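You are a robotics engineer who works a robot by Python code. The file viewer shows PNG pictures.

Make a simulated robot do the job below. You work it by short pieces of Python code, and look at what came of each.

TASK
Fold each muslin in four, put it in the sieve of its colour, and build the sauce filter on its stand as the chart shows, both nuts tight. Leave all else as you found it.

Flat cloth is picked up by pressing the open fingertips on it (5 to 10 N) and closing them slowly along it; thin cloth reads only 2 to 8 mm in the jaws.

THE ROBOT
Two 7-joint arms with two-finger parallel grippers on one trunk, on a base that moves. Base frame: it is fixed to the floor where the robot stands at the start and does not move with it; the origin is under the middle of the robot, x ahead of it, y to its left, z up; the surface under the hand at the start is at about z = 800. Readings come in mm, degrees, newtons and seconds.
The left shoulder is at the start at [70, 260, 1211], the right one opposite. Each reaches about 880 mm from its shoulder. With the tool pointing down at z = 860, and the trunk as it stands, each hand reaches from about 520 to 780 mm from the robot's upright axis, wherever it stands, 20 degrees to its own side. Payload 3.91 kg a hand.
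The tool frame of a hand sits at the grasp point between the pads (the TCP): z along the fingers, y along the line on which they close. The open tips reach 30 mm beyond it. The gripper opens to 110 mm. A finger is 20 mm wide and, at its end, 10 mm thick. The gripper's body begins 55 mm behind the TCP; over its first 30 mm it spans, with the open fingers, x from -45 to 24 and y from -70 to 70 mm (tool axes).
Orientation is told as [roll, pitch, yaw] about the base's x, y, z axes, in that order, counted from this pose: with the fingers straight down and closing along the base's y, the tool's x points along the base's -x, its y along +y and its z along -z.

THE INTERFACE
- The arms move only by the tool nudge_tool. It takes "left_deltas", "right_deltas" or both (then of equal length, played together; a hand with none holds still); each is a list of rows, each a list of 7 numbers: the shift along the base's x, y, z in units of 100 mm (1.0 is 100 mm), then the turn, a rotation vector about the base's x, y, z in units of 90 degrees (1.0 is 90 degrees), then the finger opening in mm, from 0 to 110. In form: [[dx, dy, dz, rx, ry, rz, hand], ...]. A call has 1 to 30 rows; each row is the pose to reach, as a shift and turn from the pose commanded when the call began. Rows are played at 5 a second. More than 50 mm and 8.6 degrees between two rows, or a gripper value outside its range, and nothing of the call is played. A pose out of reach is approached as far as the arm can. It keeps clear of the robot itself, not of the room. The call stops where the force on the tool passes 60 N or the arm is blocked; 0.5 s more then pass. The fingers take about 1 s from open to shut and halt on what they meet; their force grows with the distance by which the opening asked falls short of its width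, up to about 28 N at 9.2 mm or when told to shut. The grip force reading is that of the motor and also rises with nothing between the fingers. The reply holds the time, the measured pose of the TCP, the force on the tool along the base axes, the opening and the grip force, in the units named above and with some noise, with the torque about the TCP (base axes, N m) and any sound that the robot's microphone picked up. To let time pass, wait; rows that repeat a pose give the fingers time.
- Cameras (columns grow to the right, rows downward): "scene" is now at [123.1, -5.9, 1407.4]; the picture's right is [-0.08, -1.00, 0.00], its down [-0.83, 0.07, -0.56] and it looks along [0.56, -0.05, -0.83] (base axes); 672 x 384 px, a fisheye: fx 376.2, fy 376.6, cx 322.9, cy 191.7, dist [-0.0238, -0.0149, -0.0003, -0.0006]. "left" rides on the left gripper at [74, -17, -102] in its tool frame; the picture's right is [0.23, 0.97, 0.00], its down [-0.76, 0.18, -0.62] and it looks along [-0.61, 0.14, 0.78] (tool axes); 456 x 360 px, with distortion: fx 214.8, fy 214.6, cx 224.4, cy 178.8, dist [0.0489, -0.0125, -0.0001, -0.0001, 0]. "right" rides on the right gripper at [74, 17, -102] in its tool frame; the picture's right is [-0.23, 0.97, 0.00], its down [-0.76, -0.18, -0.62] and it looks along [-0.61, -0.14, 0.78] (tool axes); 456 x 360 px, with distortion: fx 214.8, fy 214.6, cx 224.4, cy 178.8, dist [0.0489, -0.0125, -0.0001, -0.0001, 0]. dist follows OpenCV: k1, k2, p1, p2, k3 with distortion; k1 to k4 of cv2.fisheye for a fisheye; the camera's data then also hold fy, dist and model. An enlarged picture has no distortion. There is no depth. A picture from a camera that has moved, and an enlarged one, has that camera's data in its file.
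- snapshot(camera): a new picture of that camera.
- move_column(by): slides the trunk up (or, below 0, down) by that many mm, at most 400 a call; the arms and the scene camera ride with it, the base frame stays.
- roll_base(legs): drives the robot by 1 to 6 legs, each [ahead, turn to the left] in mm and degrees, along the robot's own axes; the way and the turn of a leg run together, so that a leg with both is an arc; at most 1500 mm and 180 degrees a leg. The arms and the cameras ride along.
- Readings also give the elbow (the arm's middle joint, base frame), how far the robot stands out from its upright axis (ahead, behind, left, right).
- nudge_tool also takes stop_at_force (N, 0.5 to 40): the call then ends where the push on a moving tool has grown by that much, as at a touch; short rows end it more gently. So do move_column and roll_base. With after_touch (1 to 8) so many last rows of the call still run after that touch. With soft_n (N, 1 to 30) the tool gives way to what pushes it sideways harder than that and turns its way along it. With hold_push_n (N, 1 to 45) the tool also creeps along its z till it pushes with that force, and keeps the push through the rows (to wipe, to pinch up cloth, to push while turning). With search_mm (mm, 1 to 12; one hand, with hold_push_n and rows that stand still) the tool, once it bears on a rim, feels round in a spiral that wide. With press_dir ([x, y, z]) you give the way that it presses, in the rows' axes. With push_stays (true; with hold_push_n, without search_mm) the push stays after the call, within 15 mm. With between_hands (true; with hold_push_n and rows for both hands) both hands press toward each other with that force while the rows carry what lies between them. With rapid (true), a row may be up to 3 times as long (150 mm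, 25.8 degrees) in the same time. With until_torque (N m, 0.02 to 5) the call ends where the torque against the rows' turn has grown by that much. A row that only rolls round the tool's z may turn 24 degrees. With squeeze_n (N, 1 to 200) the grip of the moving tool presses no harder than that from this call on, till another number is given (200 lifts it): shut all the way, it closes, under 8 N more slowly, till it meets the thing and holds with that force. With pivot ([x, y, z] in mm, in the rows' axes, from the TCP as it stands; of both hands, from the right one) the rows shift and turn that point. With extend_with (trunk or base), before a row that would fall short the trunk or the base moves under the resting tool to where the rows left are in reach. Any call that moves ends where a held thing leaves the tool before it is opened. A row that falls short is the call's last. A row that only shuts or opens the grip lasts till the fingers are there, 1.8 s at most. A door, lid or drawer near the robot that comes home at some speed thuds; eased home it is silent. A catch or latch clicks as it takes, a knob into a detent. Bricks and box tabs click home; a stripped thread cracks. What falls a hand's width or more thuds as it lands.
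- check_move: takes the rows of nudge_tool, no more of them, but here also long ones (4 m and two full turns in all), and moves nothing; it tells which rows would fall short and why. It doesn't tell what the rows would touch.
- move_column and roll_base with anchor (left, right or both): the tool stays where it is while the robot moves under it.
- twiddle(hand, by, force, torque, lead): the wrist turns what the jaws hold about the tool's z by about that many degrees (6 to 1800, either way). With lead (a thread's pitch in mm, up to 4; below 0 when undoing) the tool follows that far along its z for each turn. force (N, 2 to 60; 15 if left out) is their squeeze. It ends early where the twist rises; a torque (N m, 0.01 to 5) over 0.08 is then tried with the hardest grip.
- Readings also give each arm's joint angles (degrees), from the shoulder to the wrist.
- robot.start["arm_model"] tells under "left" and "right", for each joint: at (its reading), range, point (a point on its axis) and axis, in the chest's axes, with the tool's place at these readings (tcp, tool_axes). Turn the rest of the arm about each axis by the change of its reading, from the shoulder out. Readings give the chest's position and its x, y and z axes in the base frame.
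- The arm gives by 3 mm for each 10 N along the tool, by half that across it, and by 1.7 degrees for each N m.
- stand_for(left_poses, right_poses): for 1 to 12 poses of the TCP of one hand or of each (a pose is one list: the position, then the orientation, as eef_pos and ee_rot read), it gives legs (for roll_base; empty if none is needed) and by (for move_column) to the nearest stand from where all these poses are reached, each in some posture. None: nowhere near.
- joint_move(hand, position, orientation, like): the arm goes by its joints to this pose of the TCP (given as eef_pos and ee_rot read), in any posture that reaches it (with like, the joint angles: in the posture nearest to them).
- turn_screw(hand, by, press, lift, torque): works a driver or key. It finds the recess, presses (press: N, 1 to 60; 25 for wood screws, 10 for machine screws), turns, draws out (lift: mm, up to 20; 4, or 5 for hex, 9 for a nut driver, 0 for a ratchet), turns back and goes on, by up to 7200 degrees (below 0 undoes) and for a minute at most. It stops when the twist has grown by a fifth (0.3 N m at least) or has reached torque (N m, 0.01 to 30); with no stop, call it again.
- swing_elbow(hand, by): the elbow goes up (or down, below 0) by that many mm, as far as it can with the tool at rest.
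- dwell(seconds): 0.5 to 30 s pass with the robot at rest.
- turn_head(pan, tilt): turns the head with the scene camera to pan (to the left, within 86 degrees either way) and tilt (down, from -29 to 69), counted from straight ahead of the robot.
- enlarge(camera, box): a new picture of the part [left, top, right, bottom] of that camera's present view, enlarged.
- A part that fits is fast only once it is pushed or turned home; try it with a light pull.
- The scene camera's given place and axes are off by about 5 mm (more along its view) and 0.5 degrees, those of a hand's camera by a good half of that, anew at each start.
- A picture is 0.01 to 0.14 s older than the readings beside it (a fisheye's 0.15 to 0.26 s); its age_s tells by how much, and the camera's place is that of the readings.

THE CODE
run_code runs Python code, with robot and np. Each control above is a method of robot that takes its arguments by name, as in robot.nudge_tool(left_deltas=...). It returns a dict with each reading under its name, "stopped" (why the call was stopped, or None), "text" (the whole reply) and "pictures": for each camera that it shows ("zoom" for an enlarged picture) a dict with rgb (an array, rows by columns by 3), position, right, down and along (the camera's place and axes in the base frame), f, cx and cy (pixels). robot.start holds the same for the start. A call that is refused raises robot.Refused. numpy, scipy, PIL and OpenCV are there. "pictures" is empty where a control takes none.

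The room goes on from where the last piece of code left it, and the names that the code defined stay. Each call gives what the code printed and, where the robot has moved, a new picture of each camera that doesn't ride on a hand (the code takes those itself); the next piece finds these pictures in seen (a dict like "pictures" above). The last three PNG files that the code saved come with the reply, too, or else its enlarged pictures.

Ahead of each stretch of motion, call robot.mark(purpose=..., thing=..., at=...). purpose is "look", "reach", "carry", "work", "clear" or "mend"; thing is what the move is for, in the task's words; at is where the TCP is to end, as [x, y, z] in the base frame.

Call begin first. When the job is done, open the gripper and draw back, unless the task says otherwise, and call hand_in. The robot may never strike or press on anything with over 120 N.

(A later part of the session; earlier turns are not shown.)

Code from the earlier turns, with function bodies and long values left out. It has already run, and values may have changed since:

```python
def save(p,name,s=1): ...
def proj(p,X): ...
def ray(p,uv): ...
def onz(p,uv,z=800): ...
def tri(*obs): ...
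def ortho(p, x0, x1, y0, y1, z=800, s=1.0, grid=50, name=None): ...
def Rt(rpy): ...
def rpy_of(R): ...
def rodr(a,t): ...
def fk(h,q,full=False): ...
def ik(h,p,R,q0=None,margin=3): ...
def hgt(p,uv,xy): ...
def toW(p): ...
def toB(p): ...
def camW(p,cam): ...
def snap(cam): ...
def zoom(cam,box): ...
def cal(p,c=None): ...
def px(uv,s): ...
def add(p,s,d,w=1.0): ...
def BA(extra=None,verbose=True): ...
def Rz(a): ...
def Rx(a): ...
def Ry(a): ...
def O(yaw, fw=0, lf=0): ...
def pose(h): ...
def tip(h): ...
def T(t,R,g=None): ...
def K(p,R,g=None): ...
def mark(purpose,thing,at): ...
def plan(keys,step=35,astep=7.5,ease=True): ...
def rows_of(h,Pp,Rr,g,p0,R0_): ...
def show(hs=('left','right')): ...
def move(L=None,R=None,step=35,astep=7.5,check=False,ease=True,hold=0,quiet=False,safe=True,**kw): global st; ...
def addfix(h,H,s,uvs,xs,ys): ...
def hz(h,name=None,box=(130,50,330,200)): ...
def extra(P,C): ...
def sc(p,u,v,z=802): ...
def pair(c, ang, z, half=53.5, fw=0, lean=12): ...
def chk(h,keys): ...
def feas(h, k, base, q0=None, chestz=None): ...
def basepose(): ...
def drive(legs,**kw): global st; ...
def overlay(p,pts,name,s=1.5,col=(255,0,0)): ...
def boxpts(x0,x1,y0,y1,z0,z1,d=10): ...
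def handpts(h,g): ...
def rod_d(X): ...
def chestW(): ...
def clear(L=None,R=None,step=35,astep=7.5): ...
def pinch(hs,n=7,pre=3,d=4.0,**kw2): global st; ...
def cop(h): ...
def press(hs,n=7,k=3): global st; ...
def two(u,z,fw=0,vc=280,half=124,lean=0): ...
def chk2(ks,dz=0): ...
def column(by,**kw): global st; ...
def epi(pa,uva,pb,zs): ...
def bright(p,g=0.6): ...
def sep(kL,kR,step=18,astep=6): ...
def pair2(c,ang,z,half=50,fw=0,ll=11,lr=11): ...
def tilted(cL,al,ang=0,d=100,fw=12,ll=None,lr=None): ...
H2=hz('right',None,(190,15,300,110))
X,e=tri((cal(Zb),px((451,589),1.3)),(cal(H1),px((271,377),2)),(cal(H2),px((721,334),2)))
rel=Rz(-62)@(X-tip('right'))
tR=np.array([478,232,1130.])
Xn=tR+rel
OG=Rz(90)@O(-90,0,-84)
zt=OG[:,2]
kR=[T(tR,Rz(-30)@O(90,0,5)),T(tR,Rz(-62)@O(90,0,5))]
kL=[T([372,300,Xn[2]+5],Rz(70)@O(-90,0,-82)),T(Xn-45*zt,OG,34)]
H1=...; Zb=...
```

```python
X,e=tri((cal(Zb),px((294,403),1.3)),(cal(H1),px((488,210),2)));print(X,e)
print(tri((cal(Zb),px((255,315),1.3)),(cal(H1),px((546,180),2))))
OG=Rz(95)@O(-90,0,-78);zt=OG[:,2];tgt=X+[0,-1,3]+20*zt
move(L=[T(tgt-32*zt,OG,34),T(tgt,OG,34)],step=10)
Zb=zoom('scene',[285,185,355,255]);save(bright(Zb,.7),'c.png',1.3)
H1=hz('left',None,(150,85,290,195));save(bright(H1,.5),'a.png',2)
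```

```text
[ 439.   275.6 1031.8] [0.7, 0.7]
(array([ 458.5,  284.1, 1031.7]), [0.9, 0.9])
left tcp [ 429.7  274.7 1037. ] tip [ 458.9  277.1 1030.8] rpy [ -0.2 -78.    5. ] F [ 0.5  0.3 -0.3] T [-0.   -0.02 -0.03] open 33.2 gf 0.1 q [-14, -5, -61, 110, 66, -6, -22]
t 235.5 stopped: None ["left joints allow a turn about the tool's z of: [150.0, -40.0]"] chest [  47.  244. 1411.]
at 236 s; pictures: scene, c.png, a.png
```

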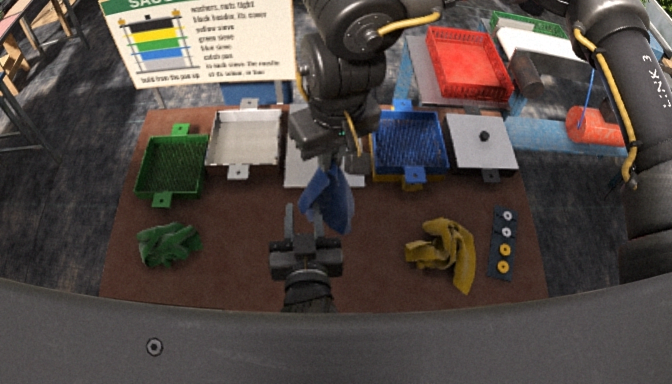

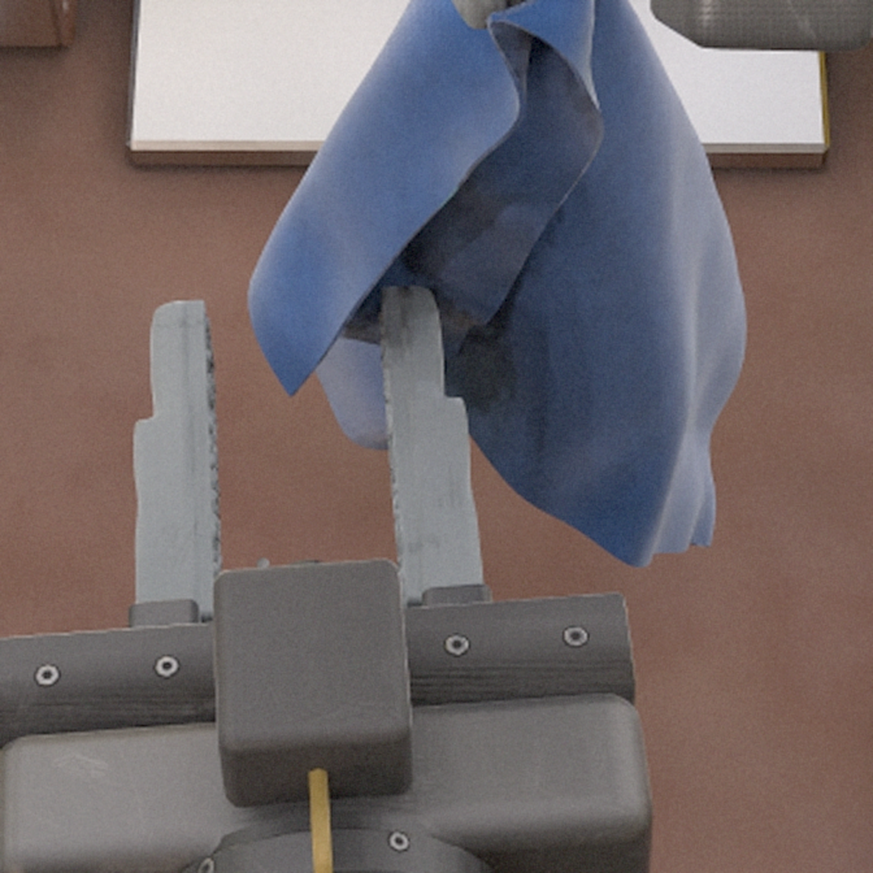

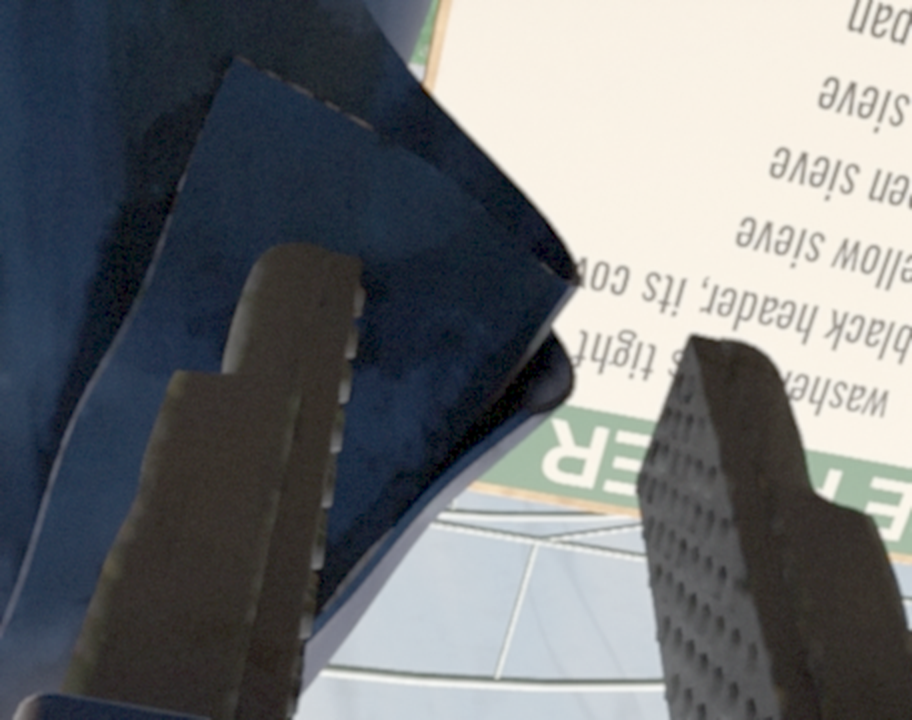

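```python
mark('mend','blue muslin',[465,305,1205])
move(L=[K(*pose('left'),0)],hold=1)
kL=[T([445,315,1060],Rz(60)@O(-90,0,-55)),T([455,335,1120],Rz(25)@O(-90,0,-28)),T([465,320,1170],Rz(-5)@O(-90,0,-10)),T([465,305,1178],Rz(-30)@O(-90,0,-4))]
kR=[T([478,215,1115],Rz(-35)@O(90,0,10),0),T([465,215,1075],Rz(-15)@O(90,0,25),0),T([430,200,1000],Rz(-20)@O(90,0,55),36),T([370,185,945],Rz(-45)@O(90,0,83),36)]
sep(kL,kR,20,7.5)
move(L=kL,R=kR,step=20,hold=4)
r=robot.dwell(seconds=2)
Zb=zoom('scene',[230,140,380,290]);save(bright(Zb,.8),'c.png',1.3)
H2=hz('right',None,(80,20,380,220));save(bright(H2,.6),'b.png',2)
H1=hz('left',None,(80,0,380,200));save(bright(H1,.7),'a.png',2)
```

```text
left tcp [ 429.4  274.3 1037. ] tip [ 458.6  276.9 1030.8] rpy [ -0.3 -78.    5.5] F [ 0.7  0.1 -0.7] T [ 0.01 -0.07 -0.01] open 1.9 gf 27.8 q [-14, -6, -61, 110, 66, -6, -22]
t 237.0 stopped: None ["left joints allow a turn about the tool's z of: [150.0, -40.0]"] chest [  47.  244. 1411.]
[111, 114, 116, 118, 119, 119, 118, 117, 116, 117, 120, 126, 135, 149, 168, 188, 207, 220, 233, 247, 260, 273, 279]
Traceback (most recent call last):
  File "code87", line 7, in <module>
    move(L=kL,R=kR,step=20,hold=4)
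    ~~~~^^^^^^^^^^^^^^^^^^^^^^^^^^
  File "code16", line 54, in move
    if 'short' in t: raise RuntimeError('not played: '+t)
                     ^^^^^^^^^^^^^^^^^^^^^^^^^^^^^^^^^^^^
RuntimeError: not played: left hand would fall short: row 10, 11, 12, 13, 14, 15, 16, 17, 18, 19, 20, 21, 22, 23 (row 10: the arm would meet the robot's body; short by 11.0 mm and 6.0 degrees; another posture of the arm reaches the last pose; with extend_with the robot looks for a place from which the rows are in reach)
at 237 s; pictures: scene
```

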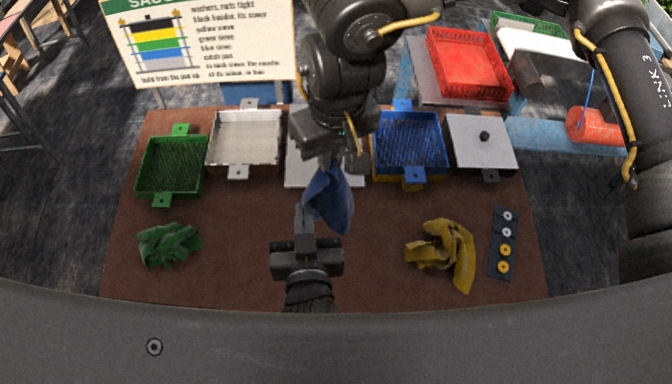

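```python
kR=[T([478,225,1100],Rz(-35)@O(90,0,10),0),T([465,235,1070],Rz(-15)@O(90,0,25),0),T([430,200,1000],Rz(-20)@O(90,0,55),36),T([370,185,945],Rz(-45)@O(90,0,83),36)]
cands=[[T([460,315,1010],Rz(45)@O(-90,0,-70)),T([470,345,1040],Rz(5)@O(-90,0,-40)),T([470,335,1130],Rz(-10)@O(-90,0,-15)),T([465,305,1178],Rz(-30)@O(-90,0,-4))],
[T([460,315,1010],Rz(60)@O(-90,0,-45)),T([470,345,1030],Rz(15)@O(-90,0,-15)),T([470,335,1130],Rz(-10)@O(-90,0,-5)),T([465,305,1178],Rz(-30)@O(-90,0,-4))]]
for kL in cands:
    sep(kL,kR,20,7.5);move(L=kL,R=kR,step=20,check=True)
```

```text
[113, 119, 123, 126, 128, 129, 129, 129, 128, 127, 124, 122, 118, 115, 112, 118, 136, 161, 185, 203, 221, 239, 256, 272, 279]
25 rows: every row is in reach
[112, 116, 120, 123, 126, 128, 129, 129, 128, 127, 126, 124, 121, 118, 114, 116, 132, 158, 184, 203, 221, 239, 256, 272, 279]
25 rows: left hand would fall short: row 8, 9, 10, 11, 12, 13, 14, 15, 16, 17, 18, 19, 20, 21, 22, 23, 24, 25 (row 8: the arm can't take that pose from this posture; short by 7.0 mm and 9.0 degrees; another posture of the arm reaches the last pose; with extend_with the robot looks for a place from which the rows are in reach)
at 237 s; pictures: scene
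```

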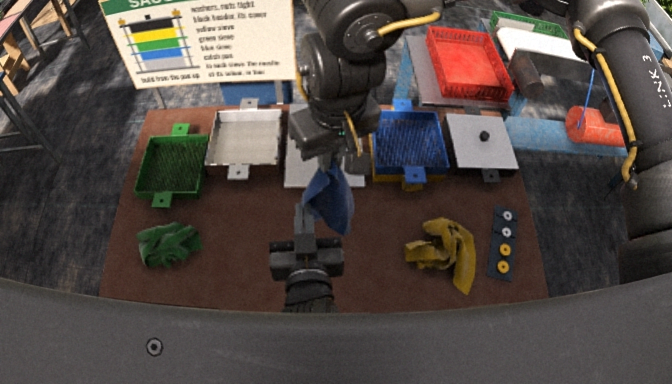

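```python
kL=cands[0]
kR=[T([478,237,1090],Rz(-35)@O(90,0,10),0),T([465,240,1065],Rz(-15)@O(90,0,25),0),T([430,200,1000],Rz(-20)@O(90,0,55),36),T([370,185,945],Rz(-45)@O(90,0,83),36)]
sep(kL,kR,20,7.5)
move(L=kL,R=kR,step=20,hold=4)
r=robot.dwell(seconds=2)
Zb=zoom('scene',[230,140,380,290]);save(bright(Zb,.8),'c.png',1.3)
H2=hz('right',None,(80,20,380,220));save(bright(H2,.6),'b.png',2)
H1=hz('left',None,(80,0,380,200));save(bright(H1,.7),'a.png',2)
```

```text
[111, 113, 115, 115, 115, 114, 114, 113, 113, 113, 112, 111, 110, 108, 108, 116, 135, 161, 185, 203, 221, 239, 256, 271, 279]
left tcp [ 466.2  306.4 1207.5] tip [ 465.1  304.6 1177.6] rpy [  -0.2   -3.9 -120. ] F [ 0.5  0.2 -0.4] T [-0.02  0.07  0.03] open 1.9 gf 28.1 q [110, 12, -103, 118, -69, 14, 76]
right tcp [349.1 163.8 949.1] tip [370.2 184.9 945.4] rpy [  0.1 -82.9  45. ] F [0.  2.7 1.8] T [-0.22  0.17 -0.25] open 36.8 gf 0.0 q [15, 38, -105, 107, 54, 1, 22]
t 243.0 stopped: None ["left joints allow a turn about the tool's z of: [250.0, -90.0]", "right joints allow a turn about the tool's z of: [150.0, -200.0]"] chest [  47.  244. 1412.]
at 246 s; pictures: scene, c.png, b.png, a.png
```

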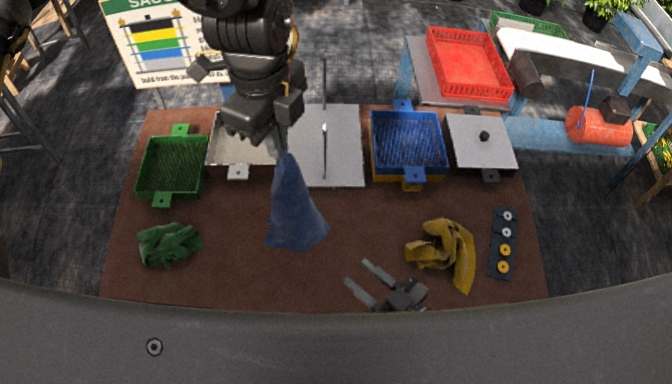

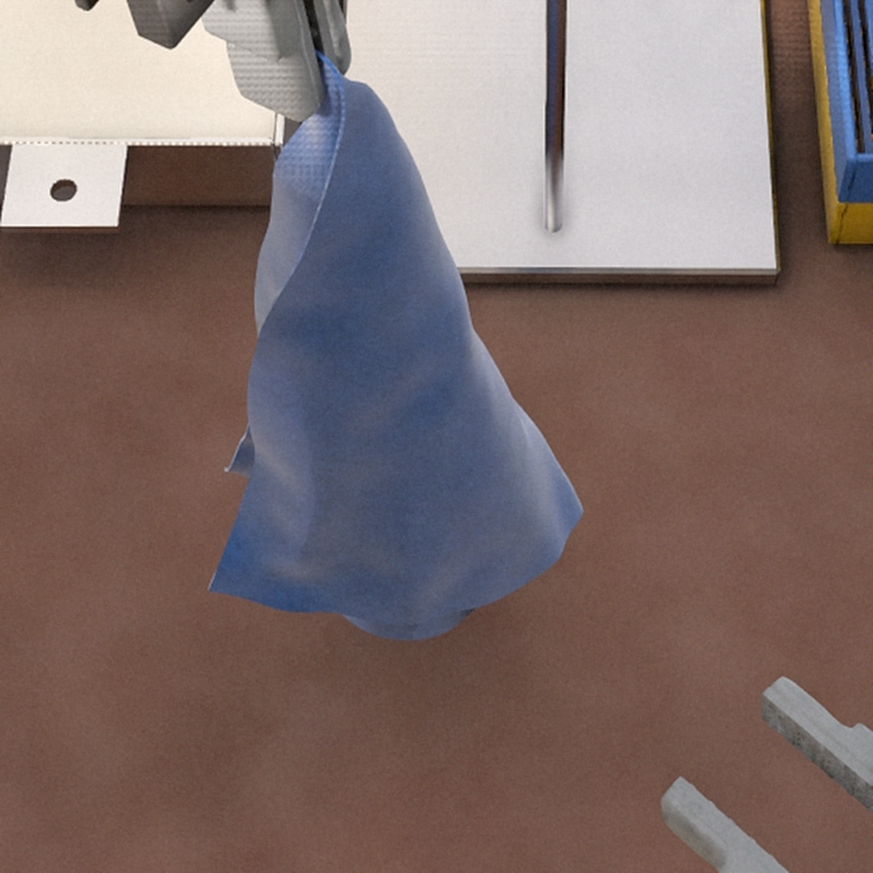

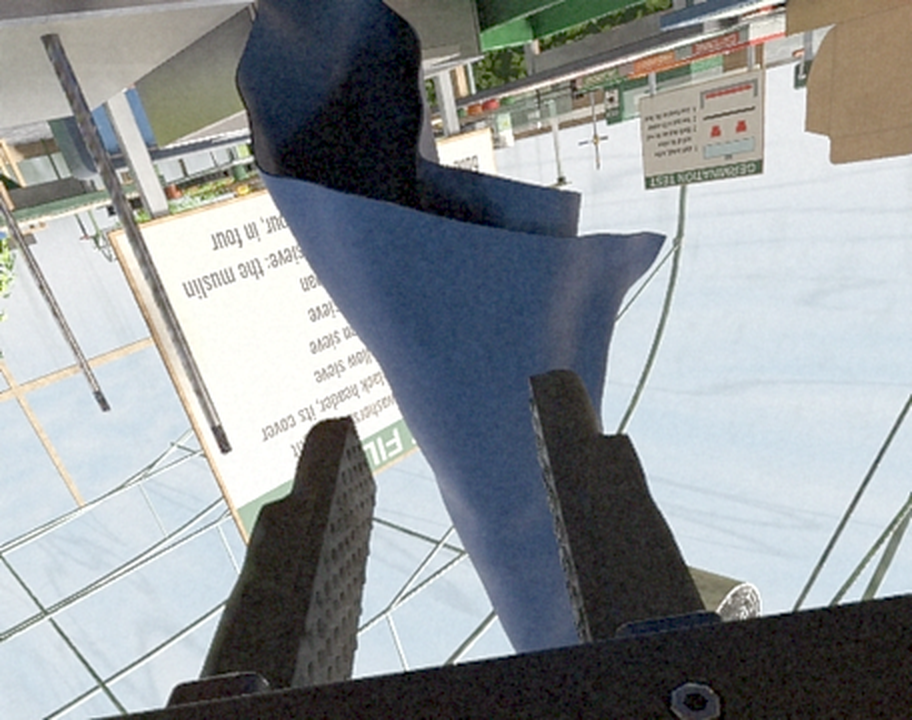

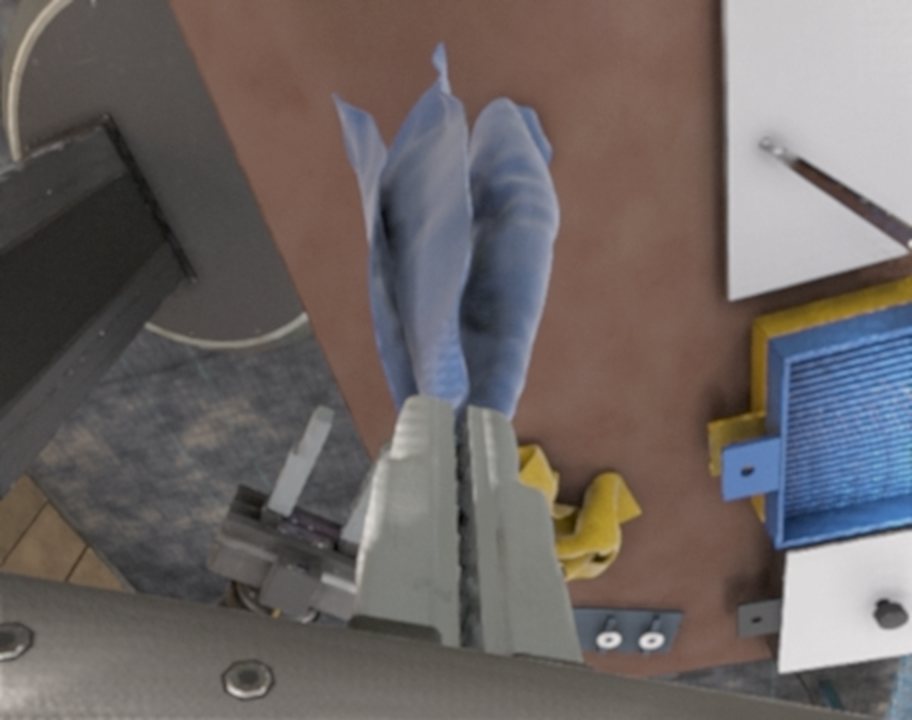

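```python
import time
show()
S=snap('scene'); save(S,'s.png',2)
H=snap('right'); save(H,'h.png',2)
```

```text
left tcp [ 466.2  306.4 1207.5] tip [ 465.1  304.6 1177.6] rpy [  -0.2   -3.9 -120. ] F [ 0.5  0.2 -0.4] T [-0.02  0.07  0.03] open 1.9 gf 28.1 q [110, 12, -103, 118, -69, 14, 76]
right tcp [349.1 163.8 949.1] tip [370.2 184.9 945.4] rpy [  0.1 -82.9  45. ] F [0.  2.7 1.8] T [-0.22  0.17 -0.25] open 36.8 gf 0.0 q [15, 38, -105, 107, 54, 1, 22]
t 243.0 stopped: None ["left joints allow a turn about the tool's z of: [250.0, -90.0]", "right joints allow a turn about the tool's z of: [150.0, -200.0]"] chest [  47.  244. 1412.]
at 246 s; pictures: s.png, h.png
```

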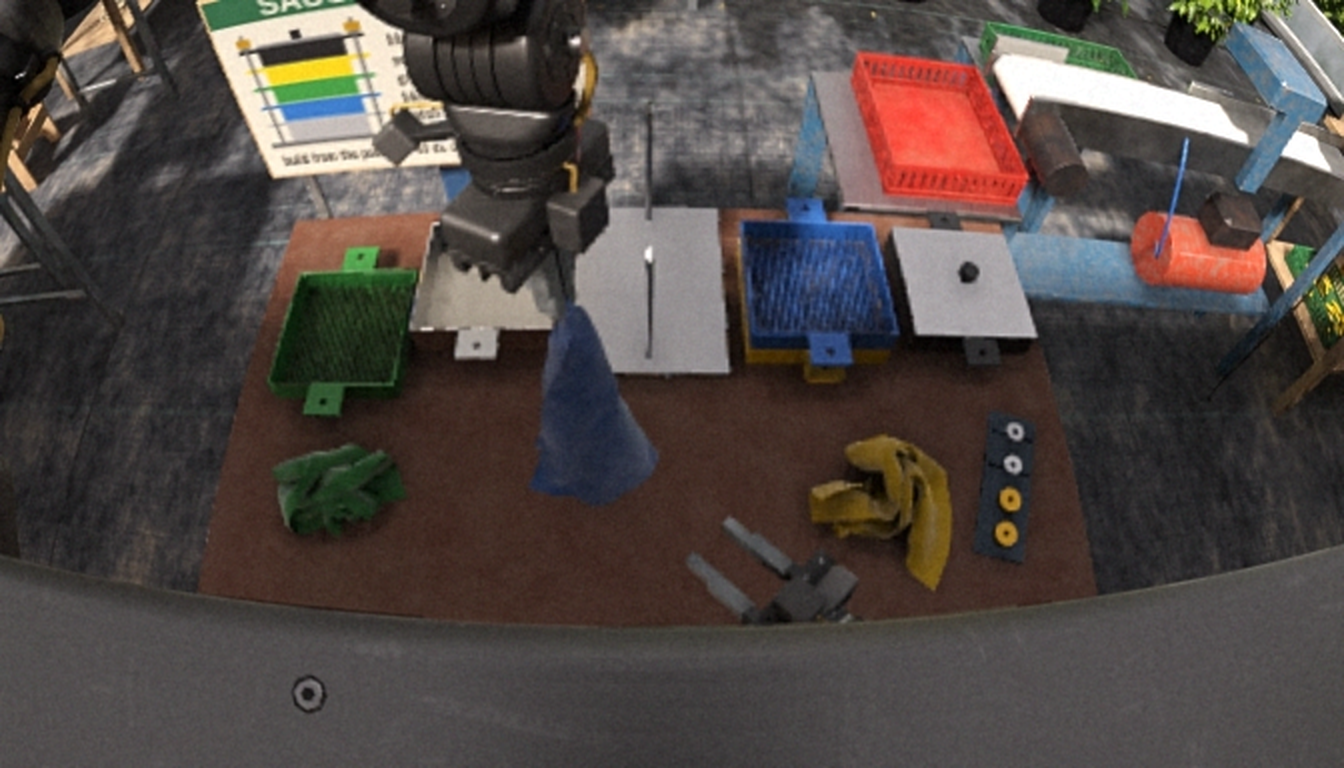

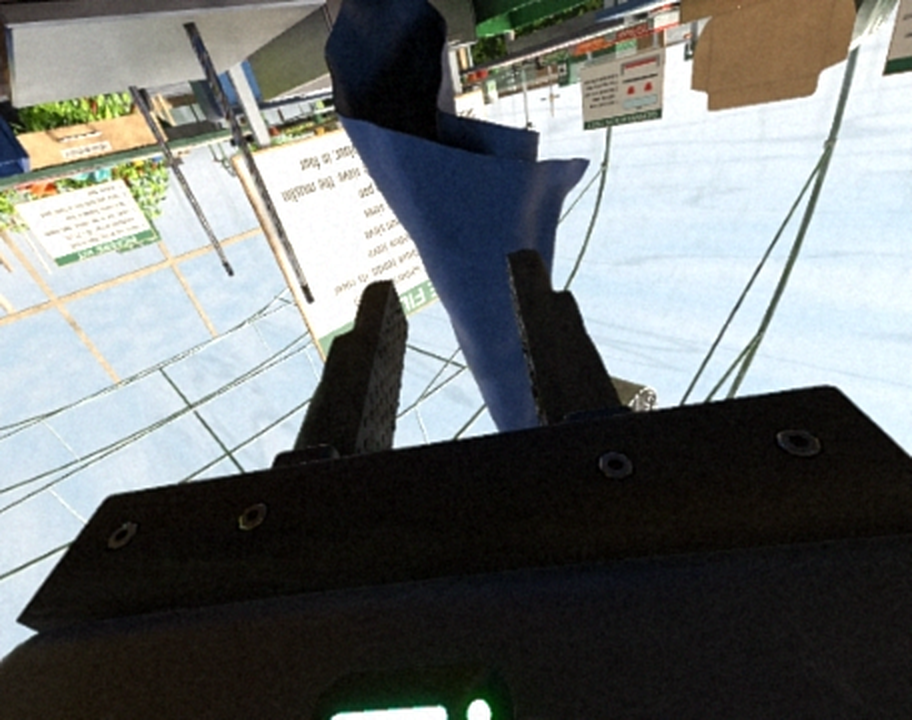

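```python
Z=zoom('scene',(240,140,360,270)); save(Z,'z.png',1.3); print(Z['rgb'].shape)
HL=snap('left'); save(bright(HL),'hl.png',2)
```

```text
(672, 672, 3)
at 246 s; pictures: z.png, hl.png
```

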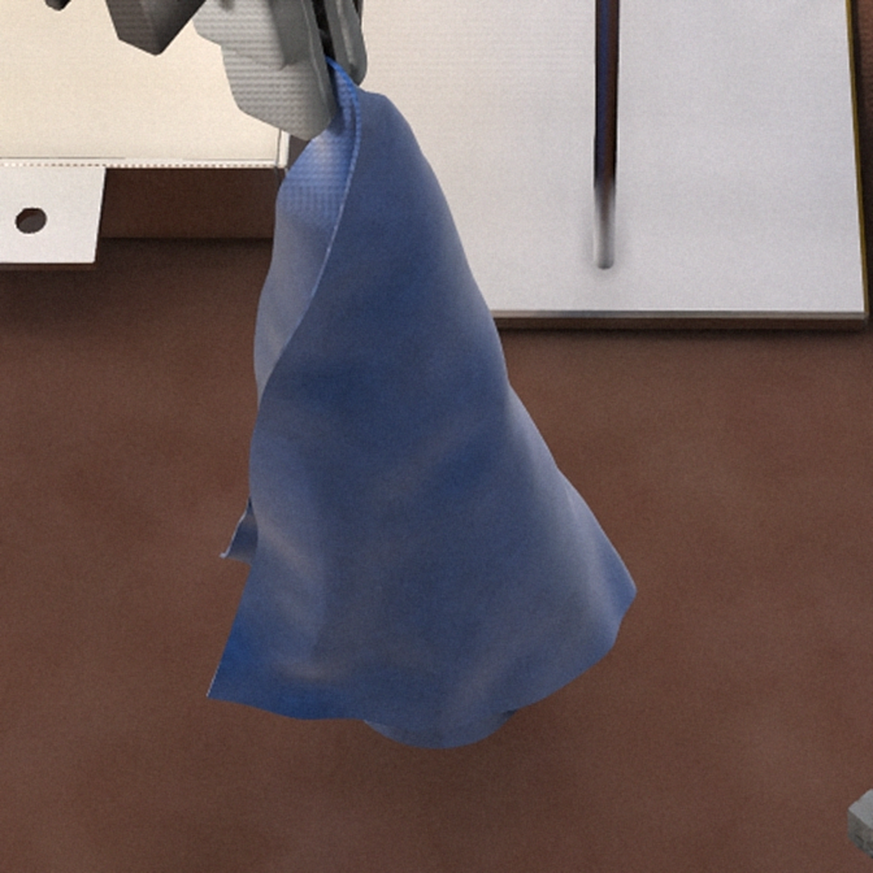

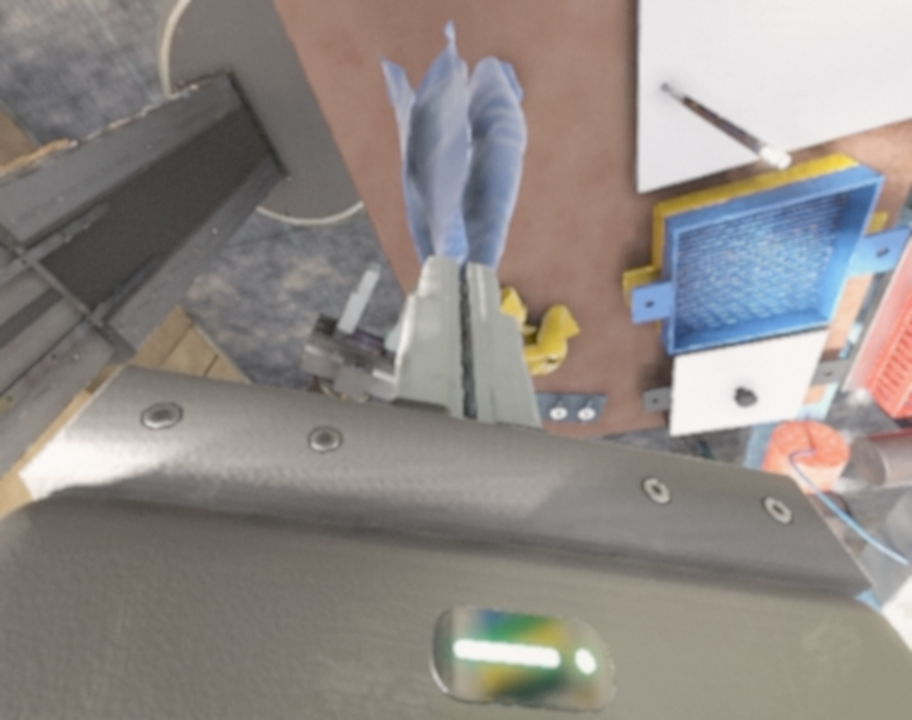

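```python
print(tri((cal(Z),px((209,696),1.3)),(cal(H),px((588,160),2)),(cal(HL),px((383,61),2))))
print(tri((cal(Z),px((222,555),1.3)),(cal(H),px((539,131),2)),(cal(HL),px((450,22),2))))
for u,v in ((465,305),(500,290),(520,280),(500,250)):
  for yaw in (-30,-20,-10,0):
    print(u,v,yaw,move(L=[T([u,v,1178],Rz(yaw+90)@O(-90,0,-4))],check=True))
for az in (30,20,10,0):
    d=np.array([np.cos(np.radians(az)),np.sin(np.radians(az)),0])
    print(az,move(R=[T(np.array([460,250,935])-50*d,Rz(az-90)@O(90,0,82)),T(np.array([460,250,935])+20*d,Rz(az-90)@O(90,0,82))],check=True))
```

```text
(array([422. , 350.2, 943.4]), [1.8, 0.7, 1.9])
(array([470. , 356.4, 926.4]), [5.1, 7.9, 3.2])
14 rows: every row is in reach
465 305 -30 True
15 rows: left hand would fall short: row 14, 15 (row 14: joint 5, 7 at its end (1 is at the shoulder); short by 1.0 mm and 4.0 degrees; another posture of the arm reaches the last pose; with extend_with the robot looks for a place from which the rows are in reach)
465 305 -20 False
16 rows: left hand would fall short: row 14, 15, 16 (row 14: joint 5, 7 at its end (1 is at the shoulder); short by 2.0 mm and 6.0 degrees; another posture of the arm reaches the last pose; with extend_with the robot looks for a place from which the rows are in reach)
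465 305 -10 False
18 rows: left hand would fall short: row 15, 16, 17, 18 (row 15: joint 5, 7 at its end (1 is at the shoulder); short by 2.0 mm and 9.0 degrees; another posture of the arm reaches the last pose; with extend_with the robot looks for a place from which the rows are in reach)
465 305 0 False
14 rows: every row is in reach
500 290 -30 True
15 rows: every row is in reach
500 290 -20 True
16 rows: left hand would fall short: row 15, 16 (row 15: joint 5, 7 at its end (1 is at the shoulder); short by 1.0 mm and 7.0 degrees; another posture of the arm reaches the last pose; with extend_with the robot looks for a place from which the rows are in reach)
500 290 -10 False
18 rows: left hand would fall short: row 15, 16, 17, 18 (row 15: joint 5, 7 at its end (1 is at the shoulder); short by 1.0 mm and 3.0 degrees; another posture of the arm reaches the last pose; with extend_with the robot looks for a place from which the rows are in reach)
500 290 0 False
14 rows: every row is in reach
520 280 -30 True
15 rows: every row is in reach
520 280 -20 True
16 rows: left hand would fall short: row 16 (row 16: joint 5, 7 at its end (1 is at the shoulder); short by 1.0 mm and 5.0 degrees; another posture of the arm reaches the last pose; with extend_with the robot looks for a place from which the rows are in reach)
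520 280 -10 False
18 rows: left hand would fall short: row 16, 17, 18 (row 16: joint 5, 7 at its end (1 is at the shoulder); short by 2.0 mm and 6.0 degrees; another posture of the arm reaches the last pose; with extend_with the robot looks for a place from which the rows are in reach)
520 280 0 False
14 rows: every row is in reach
500 250 -30 True
15 rows: every row is in reach
500 250 -20 True
16 rows: left hand would fall short: row 15, 16 (row 15: joint 5, 7 at its end (1 is at the shoulder); short by 4.0 mm and 7.0 degrees; another posture of the arm reaches the last pose; with extend_with the robot looks for a place from which the rows are in reach)
500 250 -10 False
18 rows: left hand would fall short: row 15, 16, 17, 18 (row 15: joint 5, 7 at its end (1 is at the shoulder); short by 2.0 mm and 4.0 degrees; another posture of the arm reaches the last pose; with extend_with the robot looks for a place from which the rows are in reach)
500 250 0 False
6 rows: every row is in reach
30 True
7 rows: every row is in reach
20 True
8 rows: every row is in reach
10 True
10 rows: every row is in reach
0 True
at 246 s; pictures: scene
```

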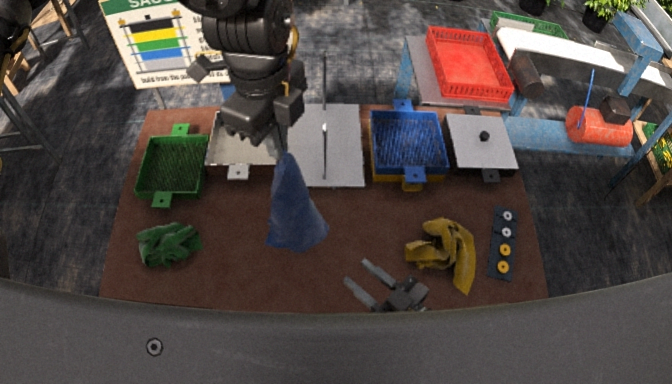

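```python
mark('mend','blue muslin: present its next corner',[410,213,943])
move(L=[T([505,285,1178],Rz(70)@O(-90,0,-4))],R=[T([408,211,943],Rz(-70)@O(90,0,82),36)],astep=7)
time.sleep(1.5)
Z=zoom('scene',(260,140,380,270)); save(Z,'z.png',1.3)
H=snap('right'); save(bright(H),'h.png',2)
HL=snap('left'); save(HL,'hl.png',2)
```

```text
left tcp [ 502.8  285.7 1207.9] tip [ 504.7  285.1 1178. ] rpy [  0.2  -3.8 -20. ] F [ 0.2  0.1 -0.8] T [-0.01  0.04 -0.03] open 1.9 gf 28.2 q [108, 7, -101, 110, -75, 10, 172]
right tcp [380.2 200.4 947.3] tip [408.2 210.4 943.3] rpy [  1.3 -82.4  18.4] F [0.6 2.8 1.5] T [-0.1   0.2  -0.33] open 36.8 gf 0.0 q [2, 20, -91, 100, 70, -6, 10]
t 250.2 stopped: None ["left joints allow a turn about the tool's z of: [350.0, 0.0]", "right joints allow a turn about the tool's z of: [170.0, -180.0]"] chest [  46.  244. 1412.]
at 252 s; pictures: scene, z.png, h.png, hl.png
```

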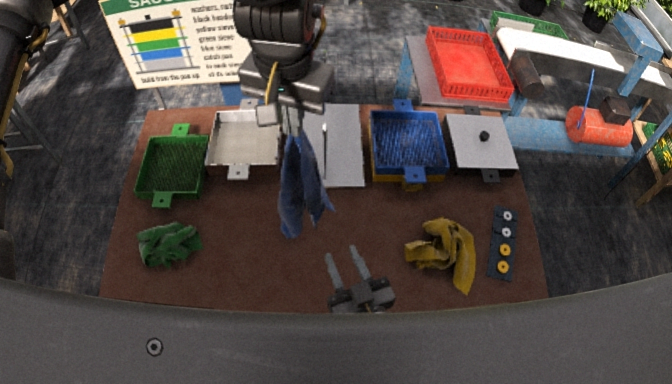

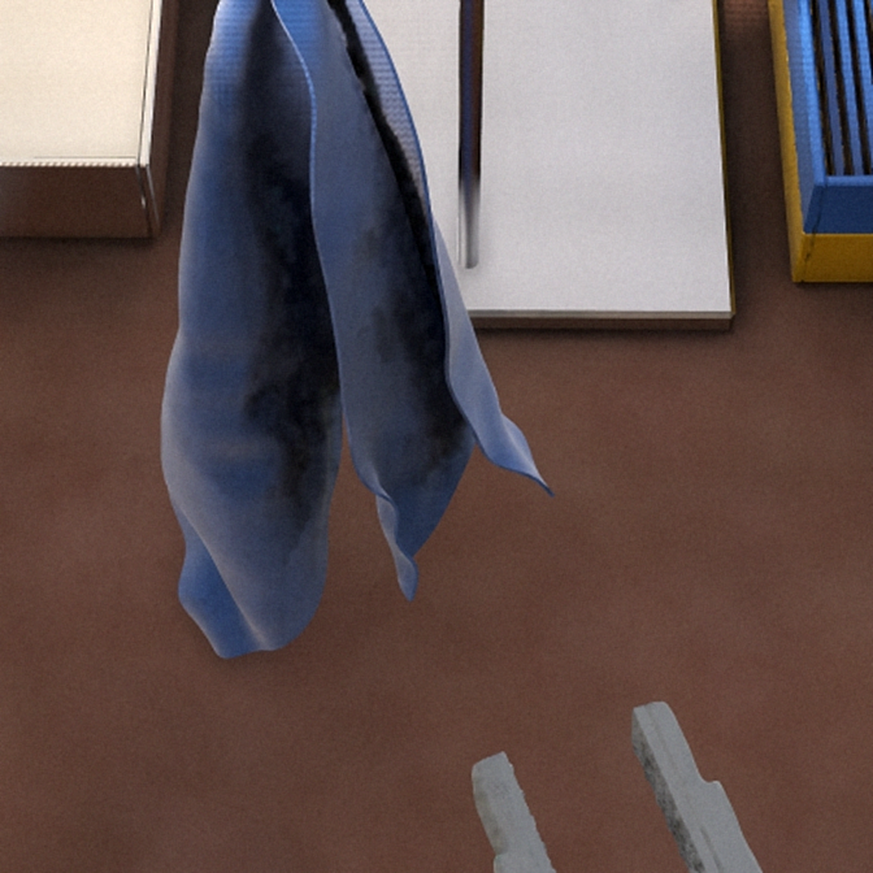

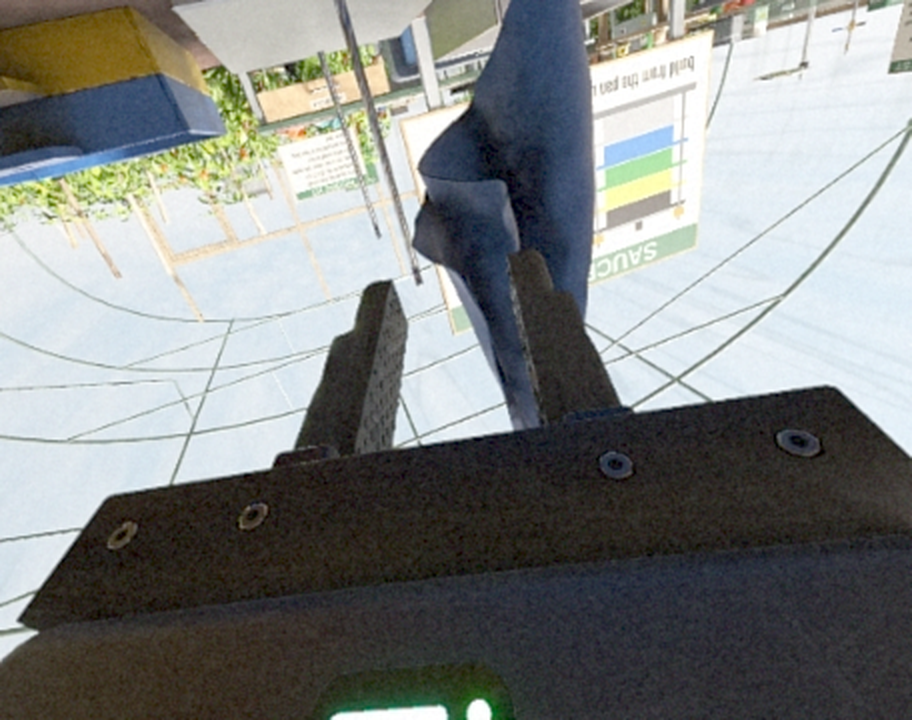

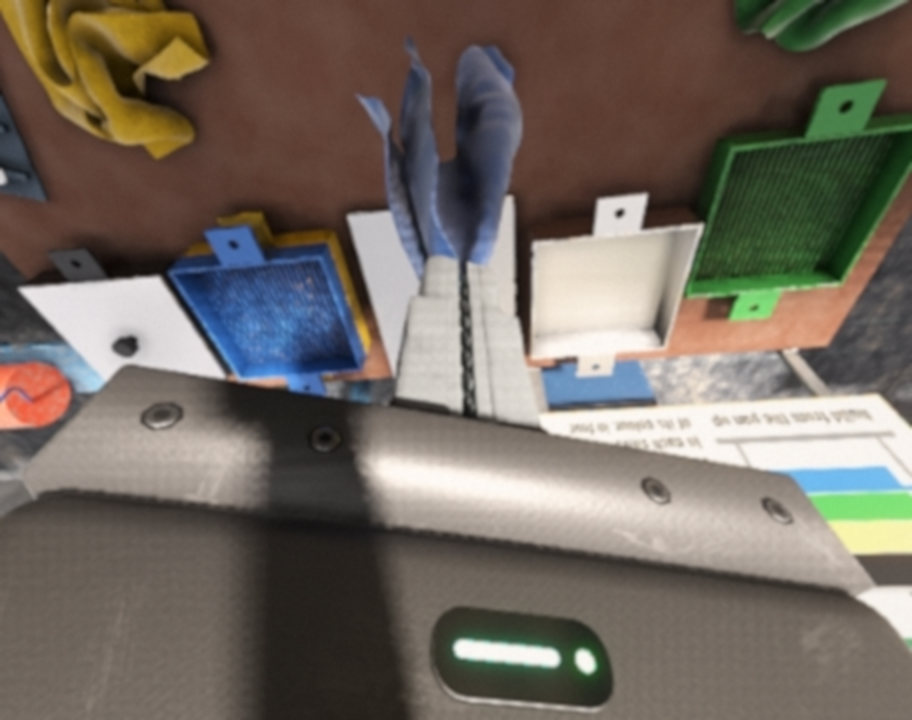

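```python
print(tri((cal(Z),px((554,496),1.3)),(cal(H),px((414,247),2)),(cal(HL),px((358,95),2))))
print(tri((cal(Z),px((410,600),1.3)),(cal(H),px((505,181),2)),(cal(HL),px((409,38),2))))
Hz=zoom('right',(170,60,300,170)); save(bright(Hz),'h.png',2)
HLz=zoom('left',(160,10,260,110)); save(HLz,'hl.png',2)
Z2=zoom('scene',(305,180,350,225)); save(Z2,'z.png',1)
```

```text
(array([486.7, 214.1, 945.7]), [1.3, 0.6, 0.9])
(array([461.5, 256.1, 924.4]), [0.6, 0.8, 0.5])
at 252 s; pictures: h.png, hl.png, z.png
```

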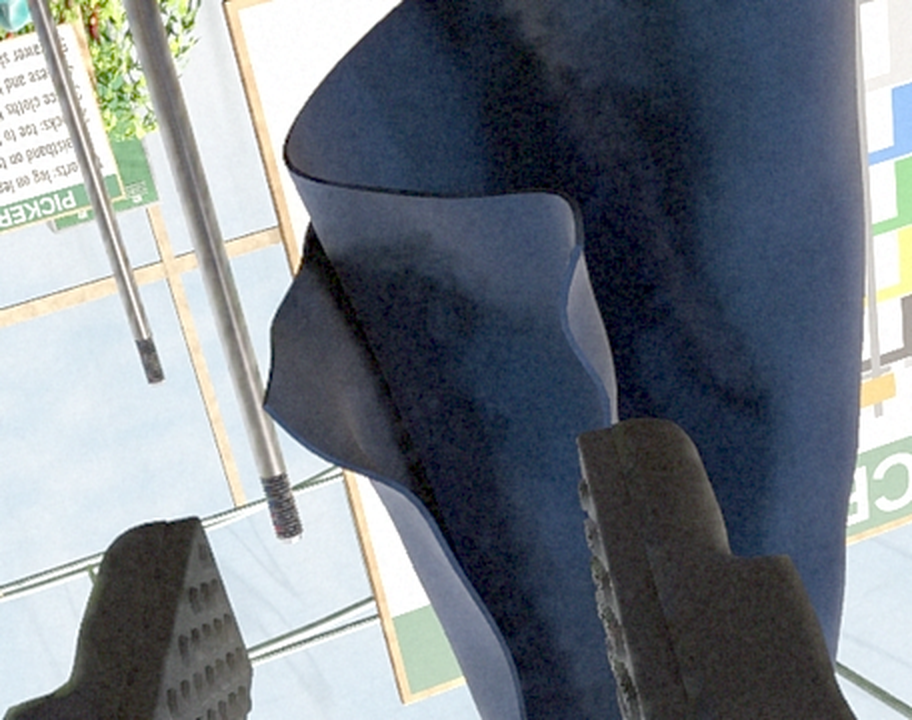

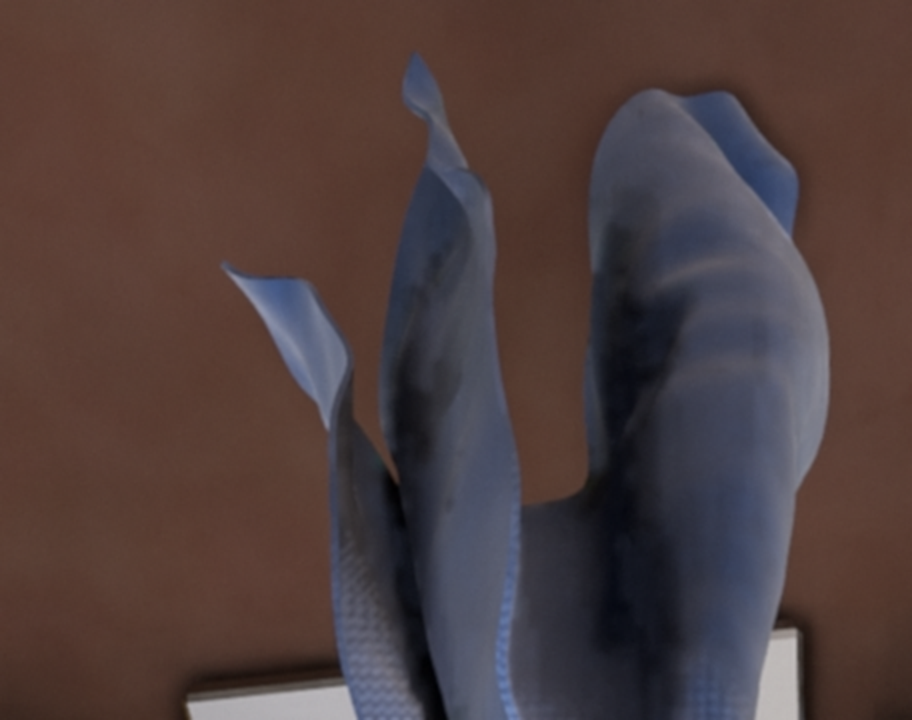

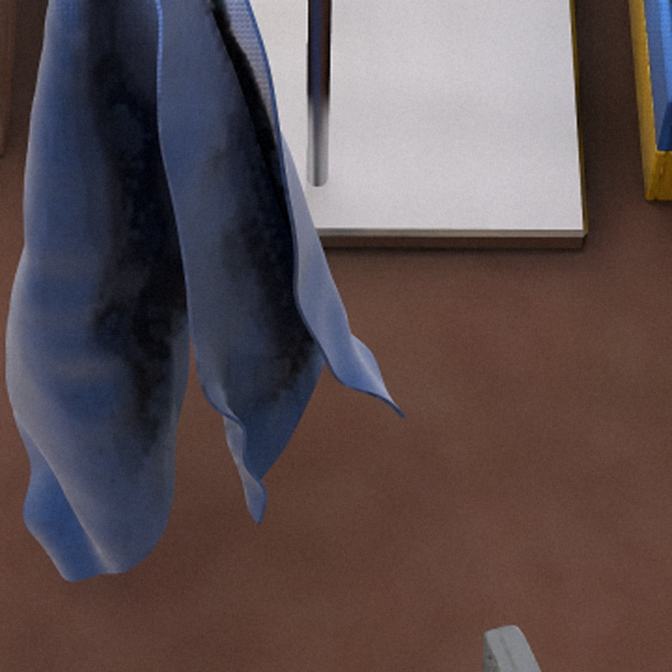

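```python
c=np.array([486.7,214.1,945.7]);az=36;d=np.array([np.cos(np.radians(az)),np.sin(np.radians(az)),0]);n=np.array([-d[1],d[0],0])
Rr=Rz(az-90)@O(90,0,82)
mark('mend','blue muslin: take its next corner',c+20*d)
move(R=[T(c-32*d+3*n+[0,0,3],Rr,36),T(c+20*d+3*n+[0,0,0],Rr,34)],step=[28,16])
time.sleep(.8)
Hz=zoom('right',(170,60,300,170)); save(bright(Hz),'h.png',2)
Z2=zoom('scene',(305,180,350,225)); save(Z2,'z.png',1)
```

```text
right tcp [477.3 211.8 949.8] tip [501.2 229.3 945.5] rpy [  1.3 -81.7  35. ] F [0.4 2.7 1.6] T [-0.18  0.17 -0.25] open 33.6 gf 0.0 q [20, 27, -91, 97, 47, -10, 28]
t 253.4 stopped: None ["right joints allow a turn about the tool's z of: [180.0, -210.0]"] chest [  46.  245. 1412.]
at 255 s; pictures: scene, h.png, z.png
```

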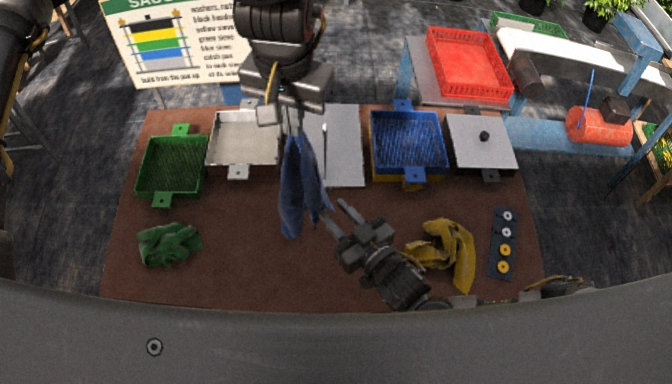

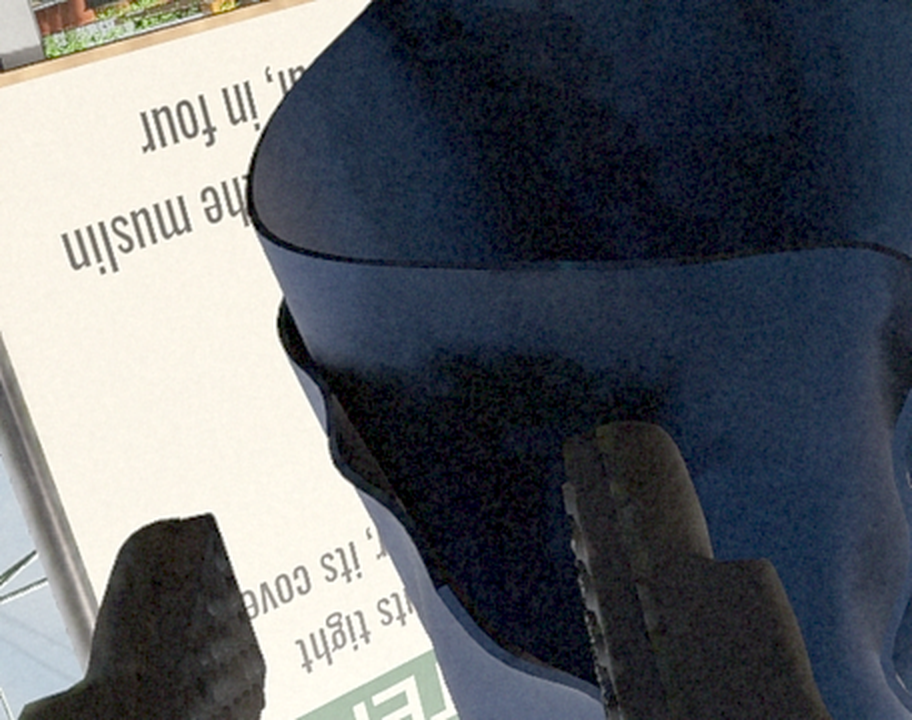

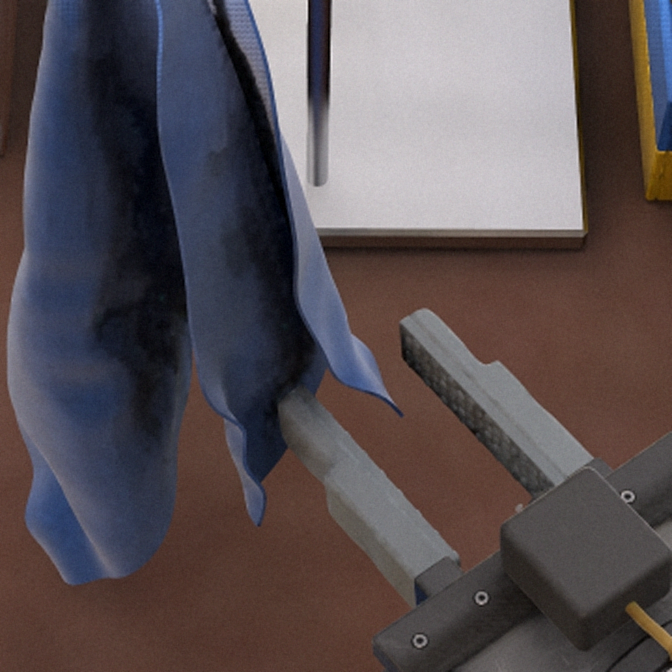

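```python
mark('mend','blue muslin: grip the corner',tip('right'))
move(R=[K(*pose('right'),0)],ease=False,quiet=True);show(['right'])
kL=[T([480,325,1160],Rz(48)@O(-90,0,-4)),T([440,378,1125],Rz(20)@O(-90,0,-2)),T([395,402,1095],O(-90))]
kR=[T([462,200,968],Rz(-46)@O(90,0,64)),T([425,165,1022],Rz(-20)@O(90,0,33)),T([395,146,1095],O(90))]
sep(kL,kR,30,7); print(move(L=kL,R=kR,check=True,step=30,astep=7))
```

```text
right tcp [477.5 211.  949.5] tip [501.4 228.5 945.2] rpy [  1.6 -81.7  34.7] F [0.5 2.9 1.5] T [-0.18  0.17 -0.28] open 1.9 gf 27.8 q [20, 27, -91, 97, 47, -10, 28]
t 255.4 stopped: None ["right joints allow a turn about the tool's z of: [180.0, -210.0]"] chest [  47.  244. 1412.]
[237, 233, 231, 229, 229, 230, 232, 234, 236, 237, 239, 242, 245, 249, 254, 256]
16 rows: every row is in reach
True
at 256 s; pictures: scene
```

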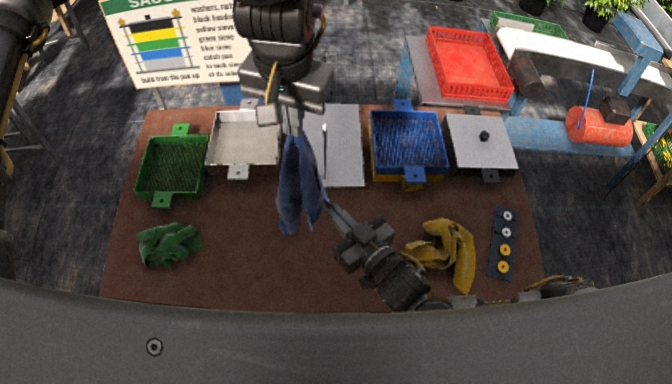

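```python
mark('work','blue muslin: spread it by two corners',kR[-1][0])
move(L=kL,R=kR,step=30,astep=7)
time.sleep(1)
S=snap('scene');save(S,'s.png',2)
H=snap('right'); save(bright(H),'h.png',2)
HL=snap('left'); save(HL,'hl.png',2)
```

```text
left tcp [ 394.9  401.6 1124.8] tip [ 394.9  401.6 1094.8] rpy [ -0.   -0.1 -89.8] F [ 0.7 -0.6 -0.3] T [0.07 0.11 0.04] open 1.9 gf 27.7 q [102, 19, -112, 139, -69, -6, 116]
right tcp [ 395.1  145.7 1125.5] tip [ 395.2  145.7 1095.5] rpy [-0.3  0.1 90.2] F [ 0.  -0.1 -0.2] T [ 0.03 -0.01 -0.03] open 1.9 gf 28.5 q [101, 10, -109, 134, -71, -4, 121]
t 259.2 stopped: None ["left joints allow a turn about the tool's z of: [280.0, -50.0]", "right joints allow a turn about the tool's z of: [50.0, -290.0]"] chest [  47.  244. 1411.]
at 261 s; pictures: scene, s.png, h.png, hl.png
```

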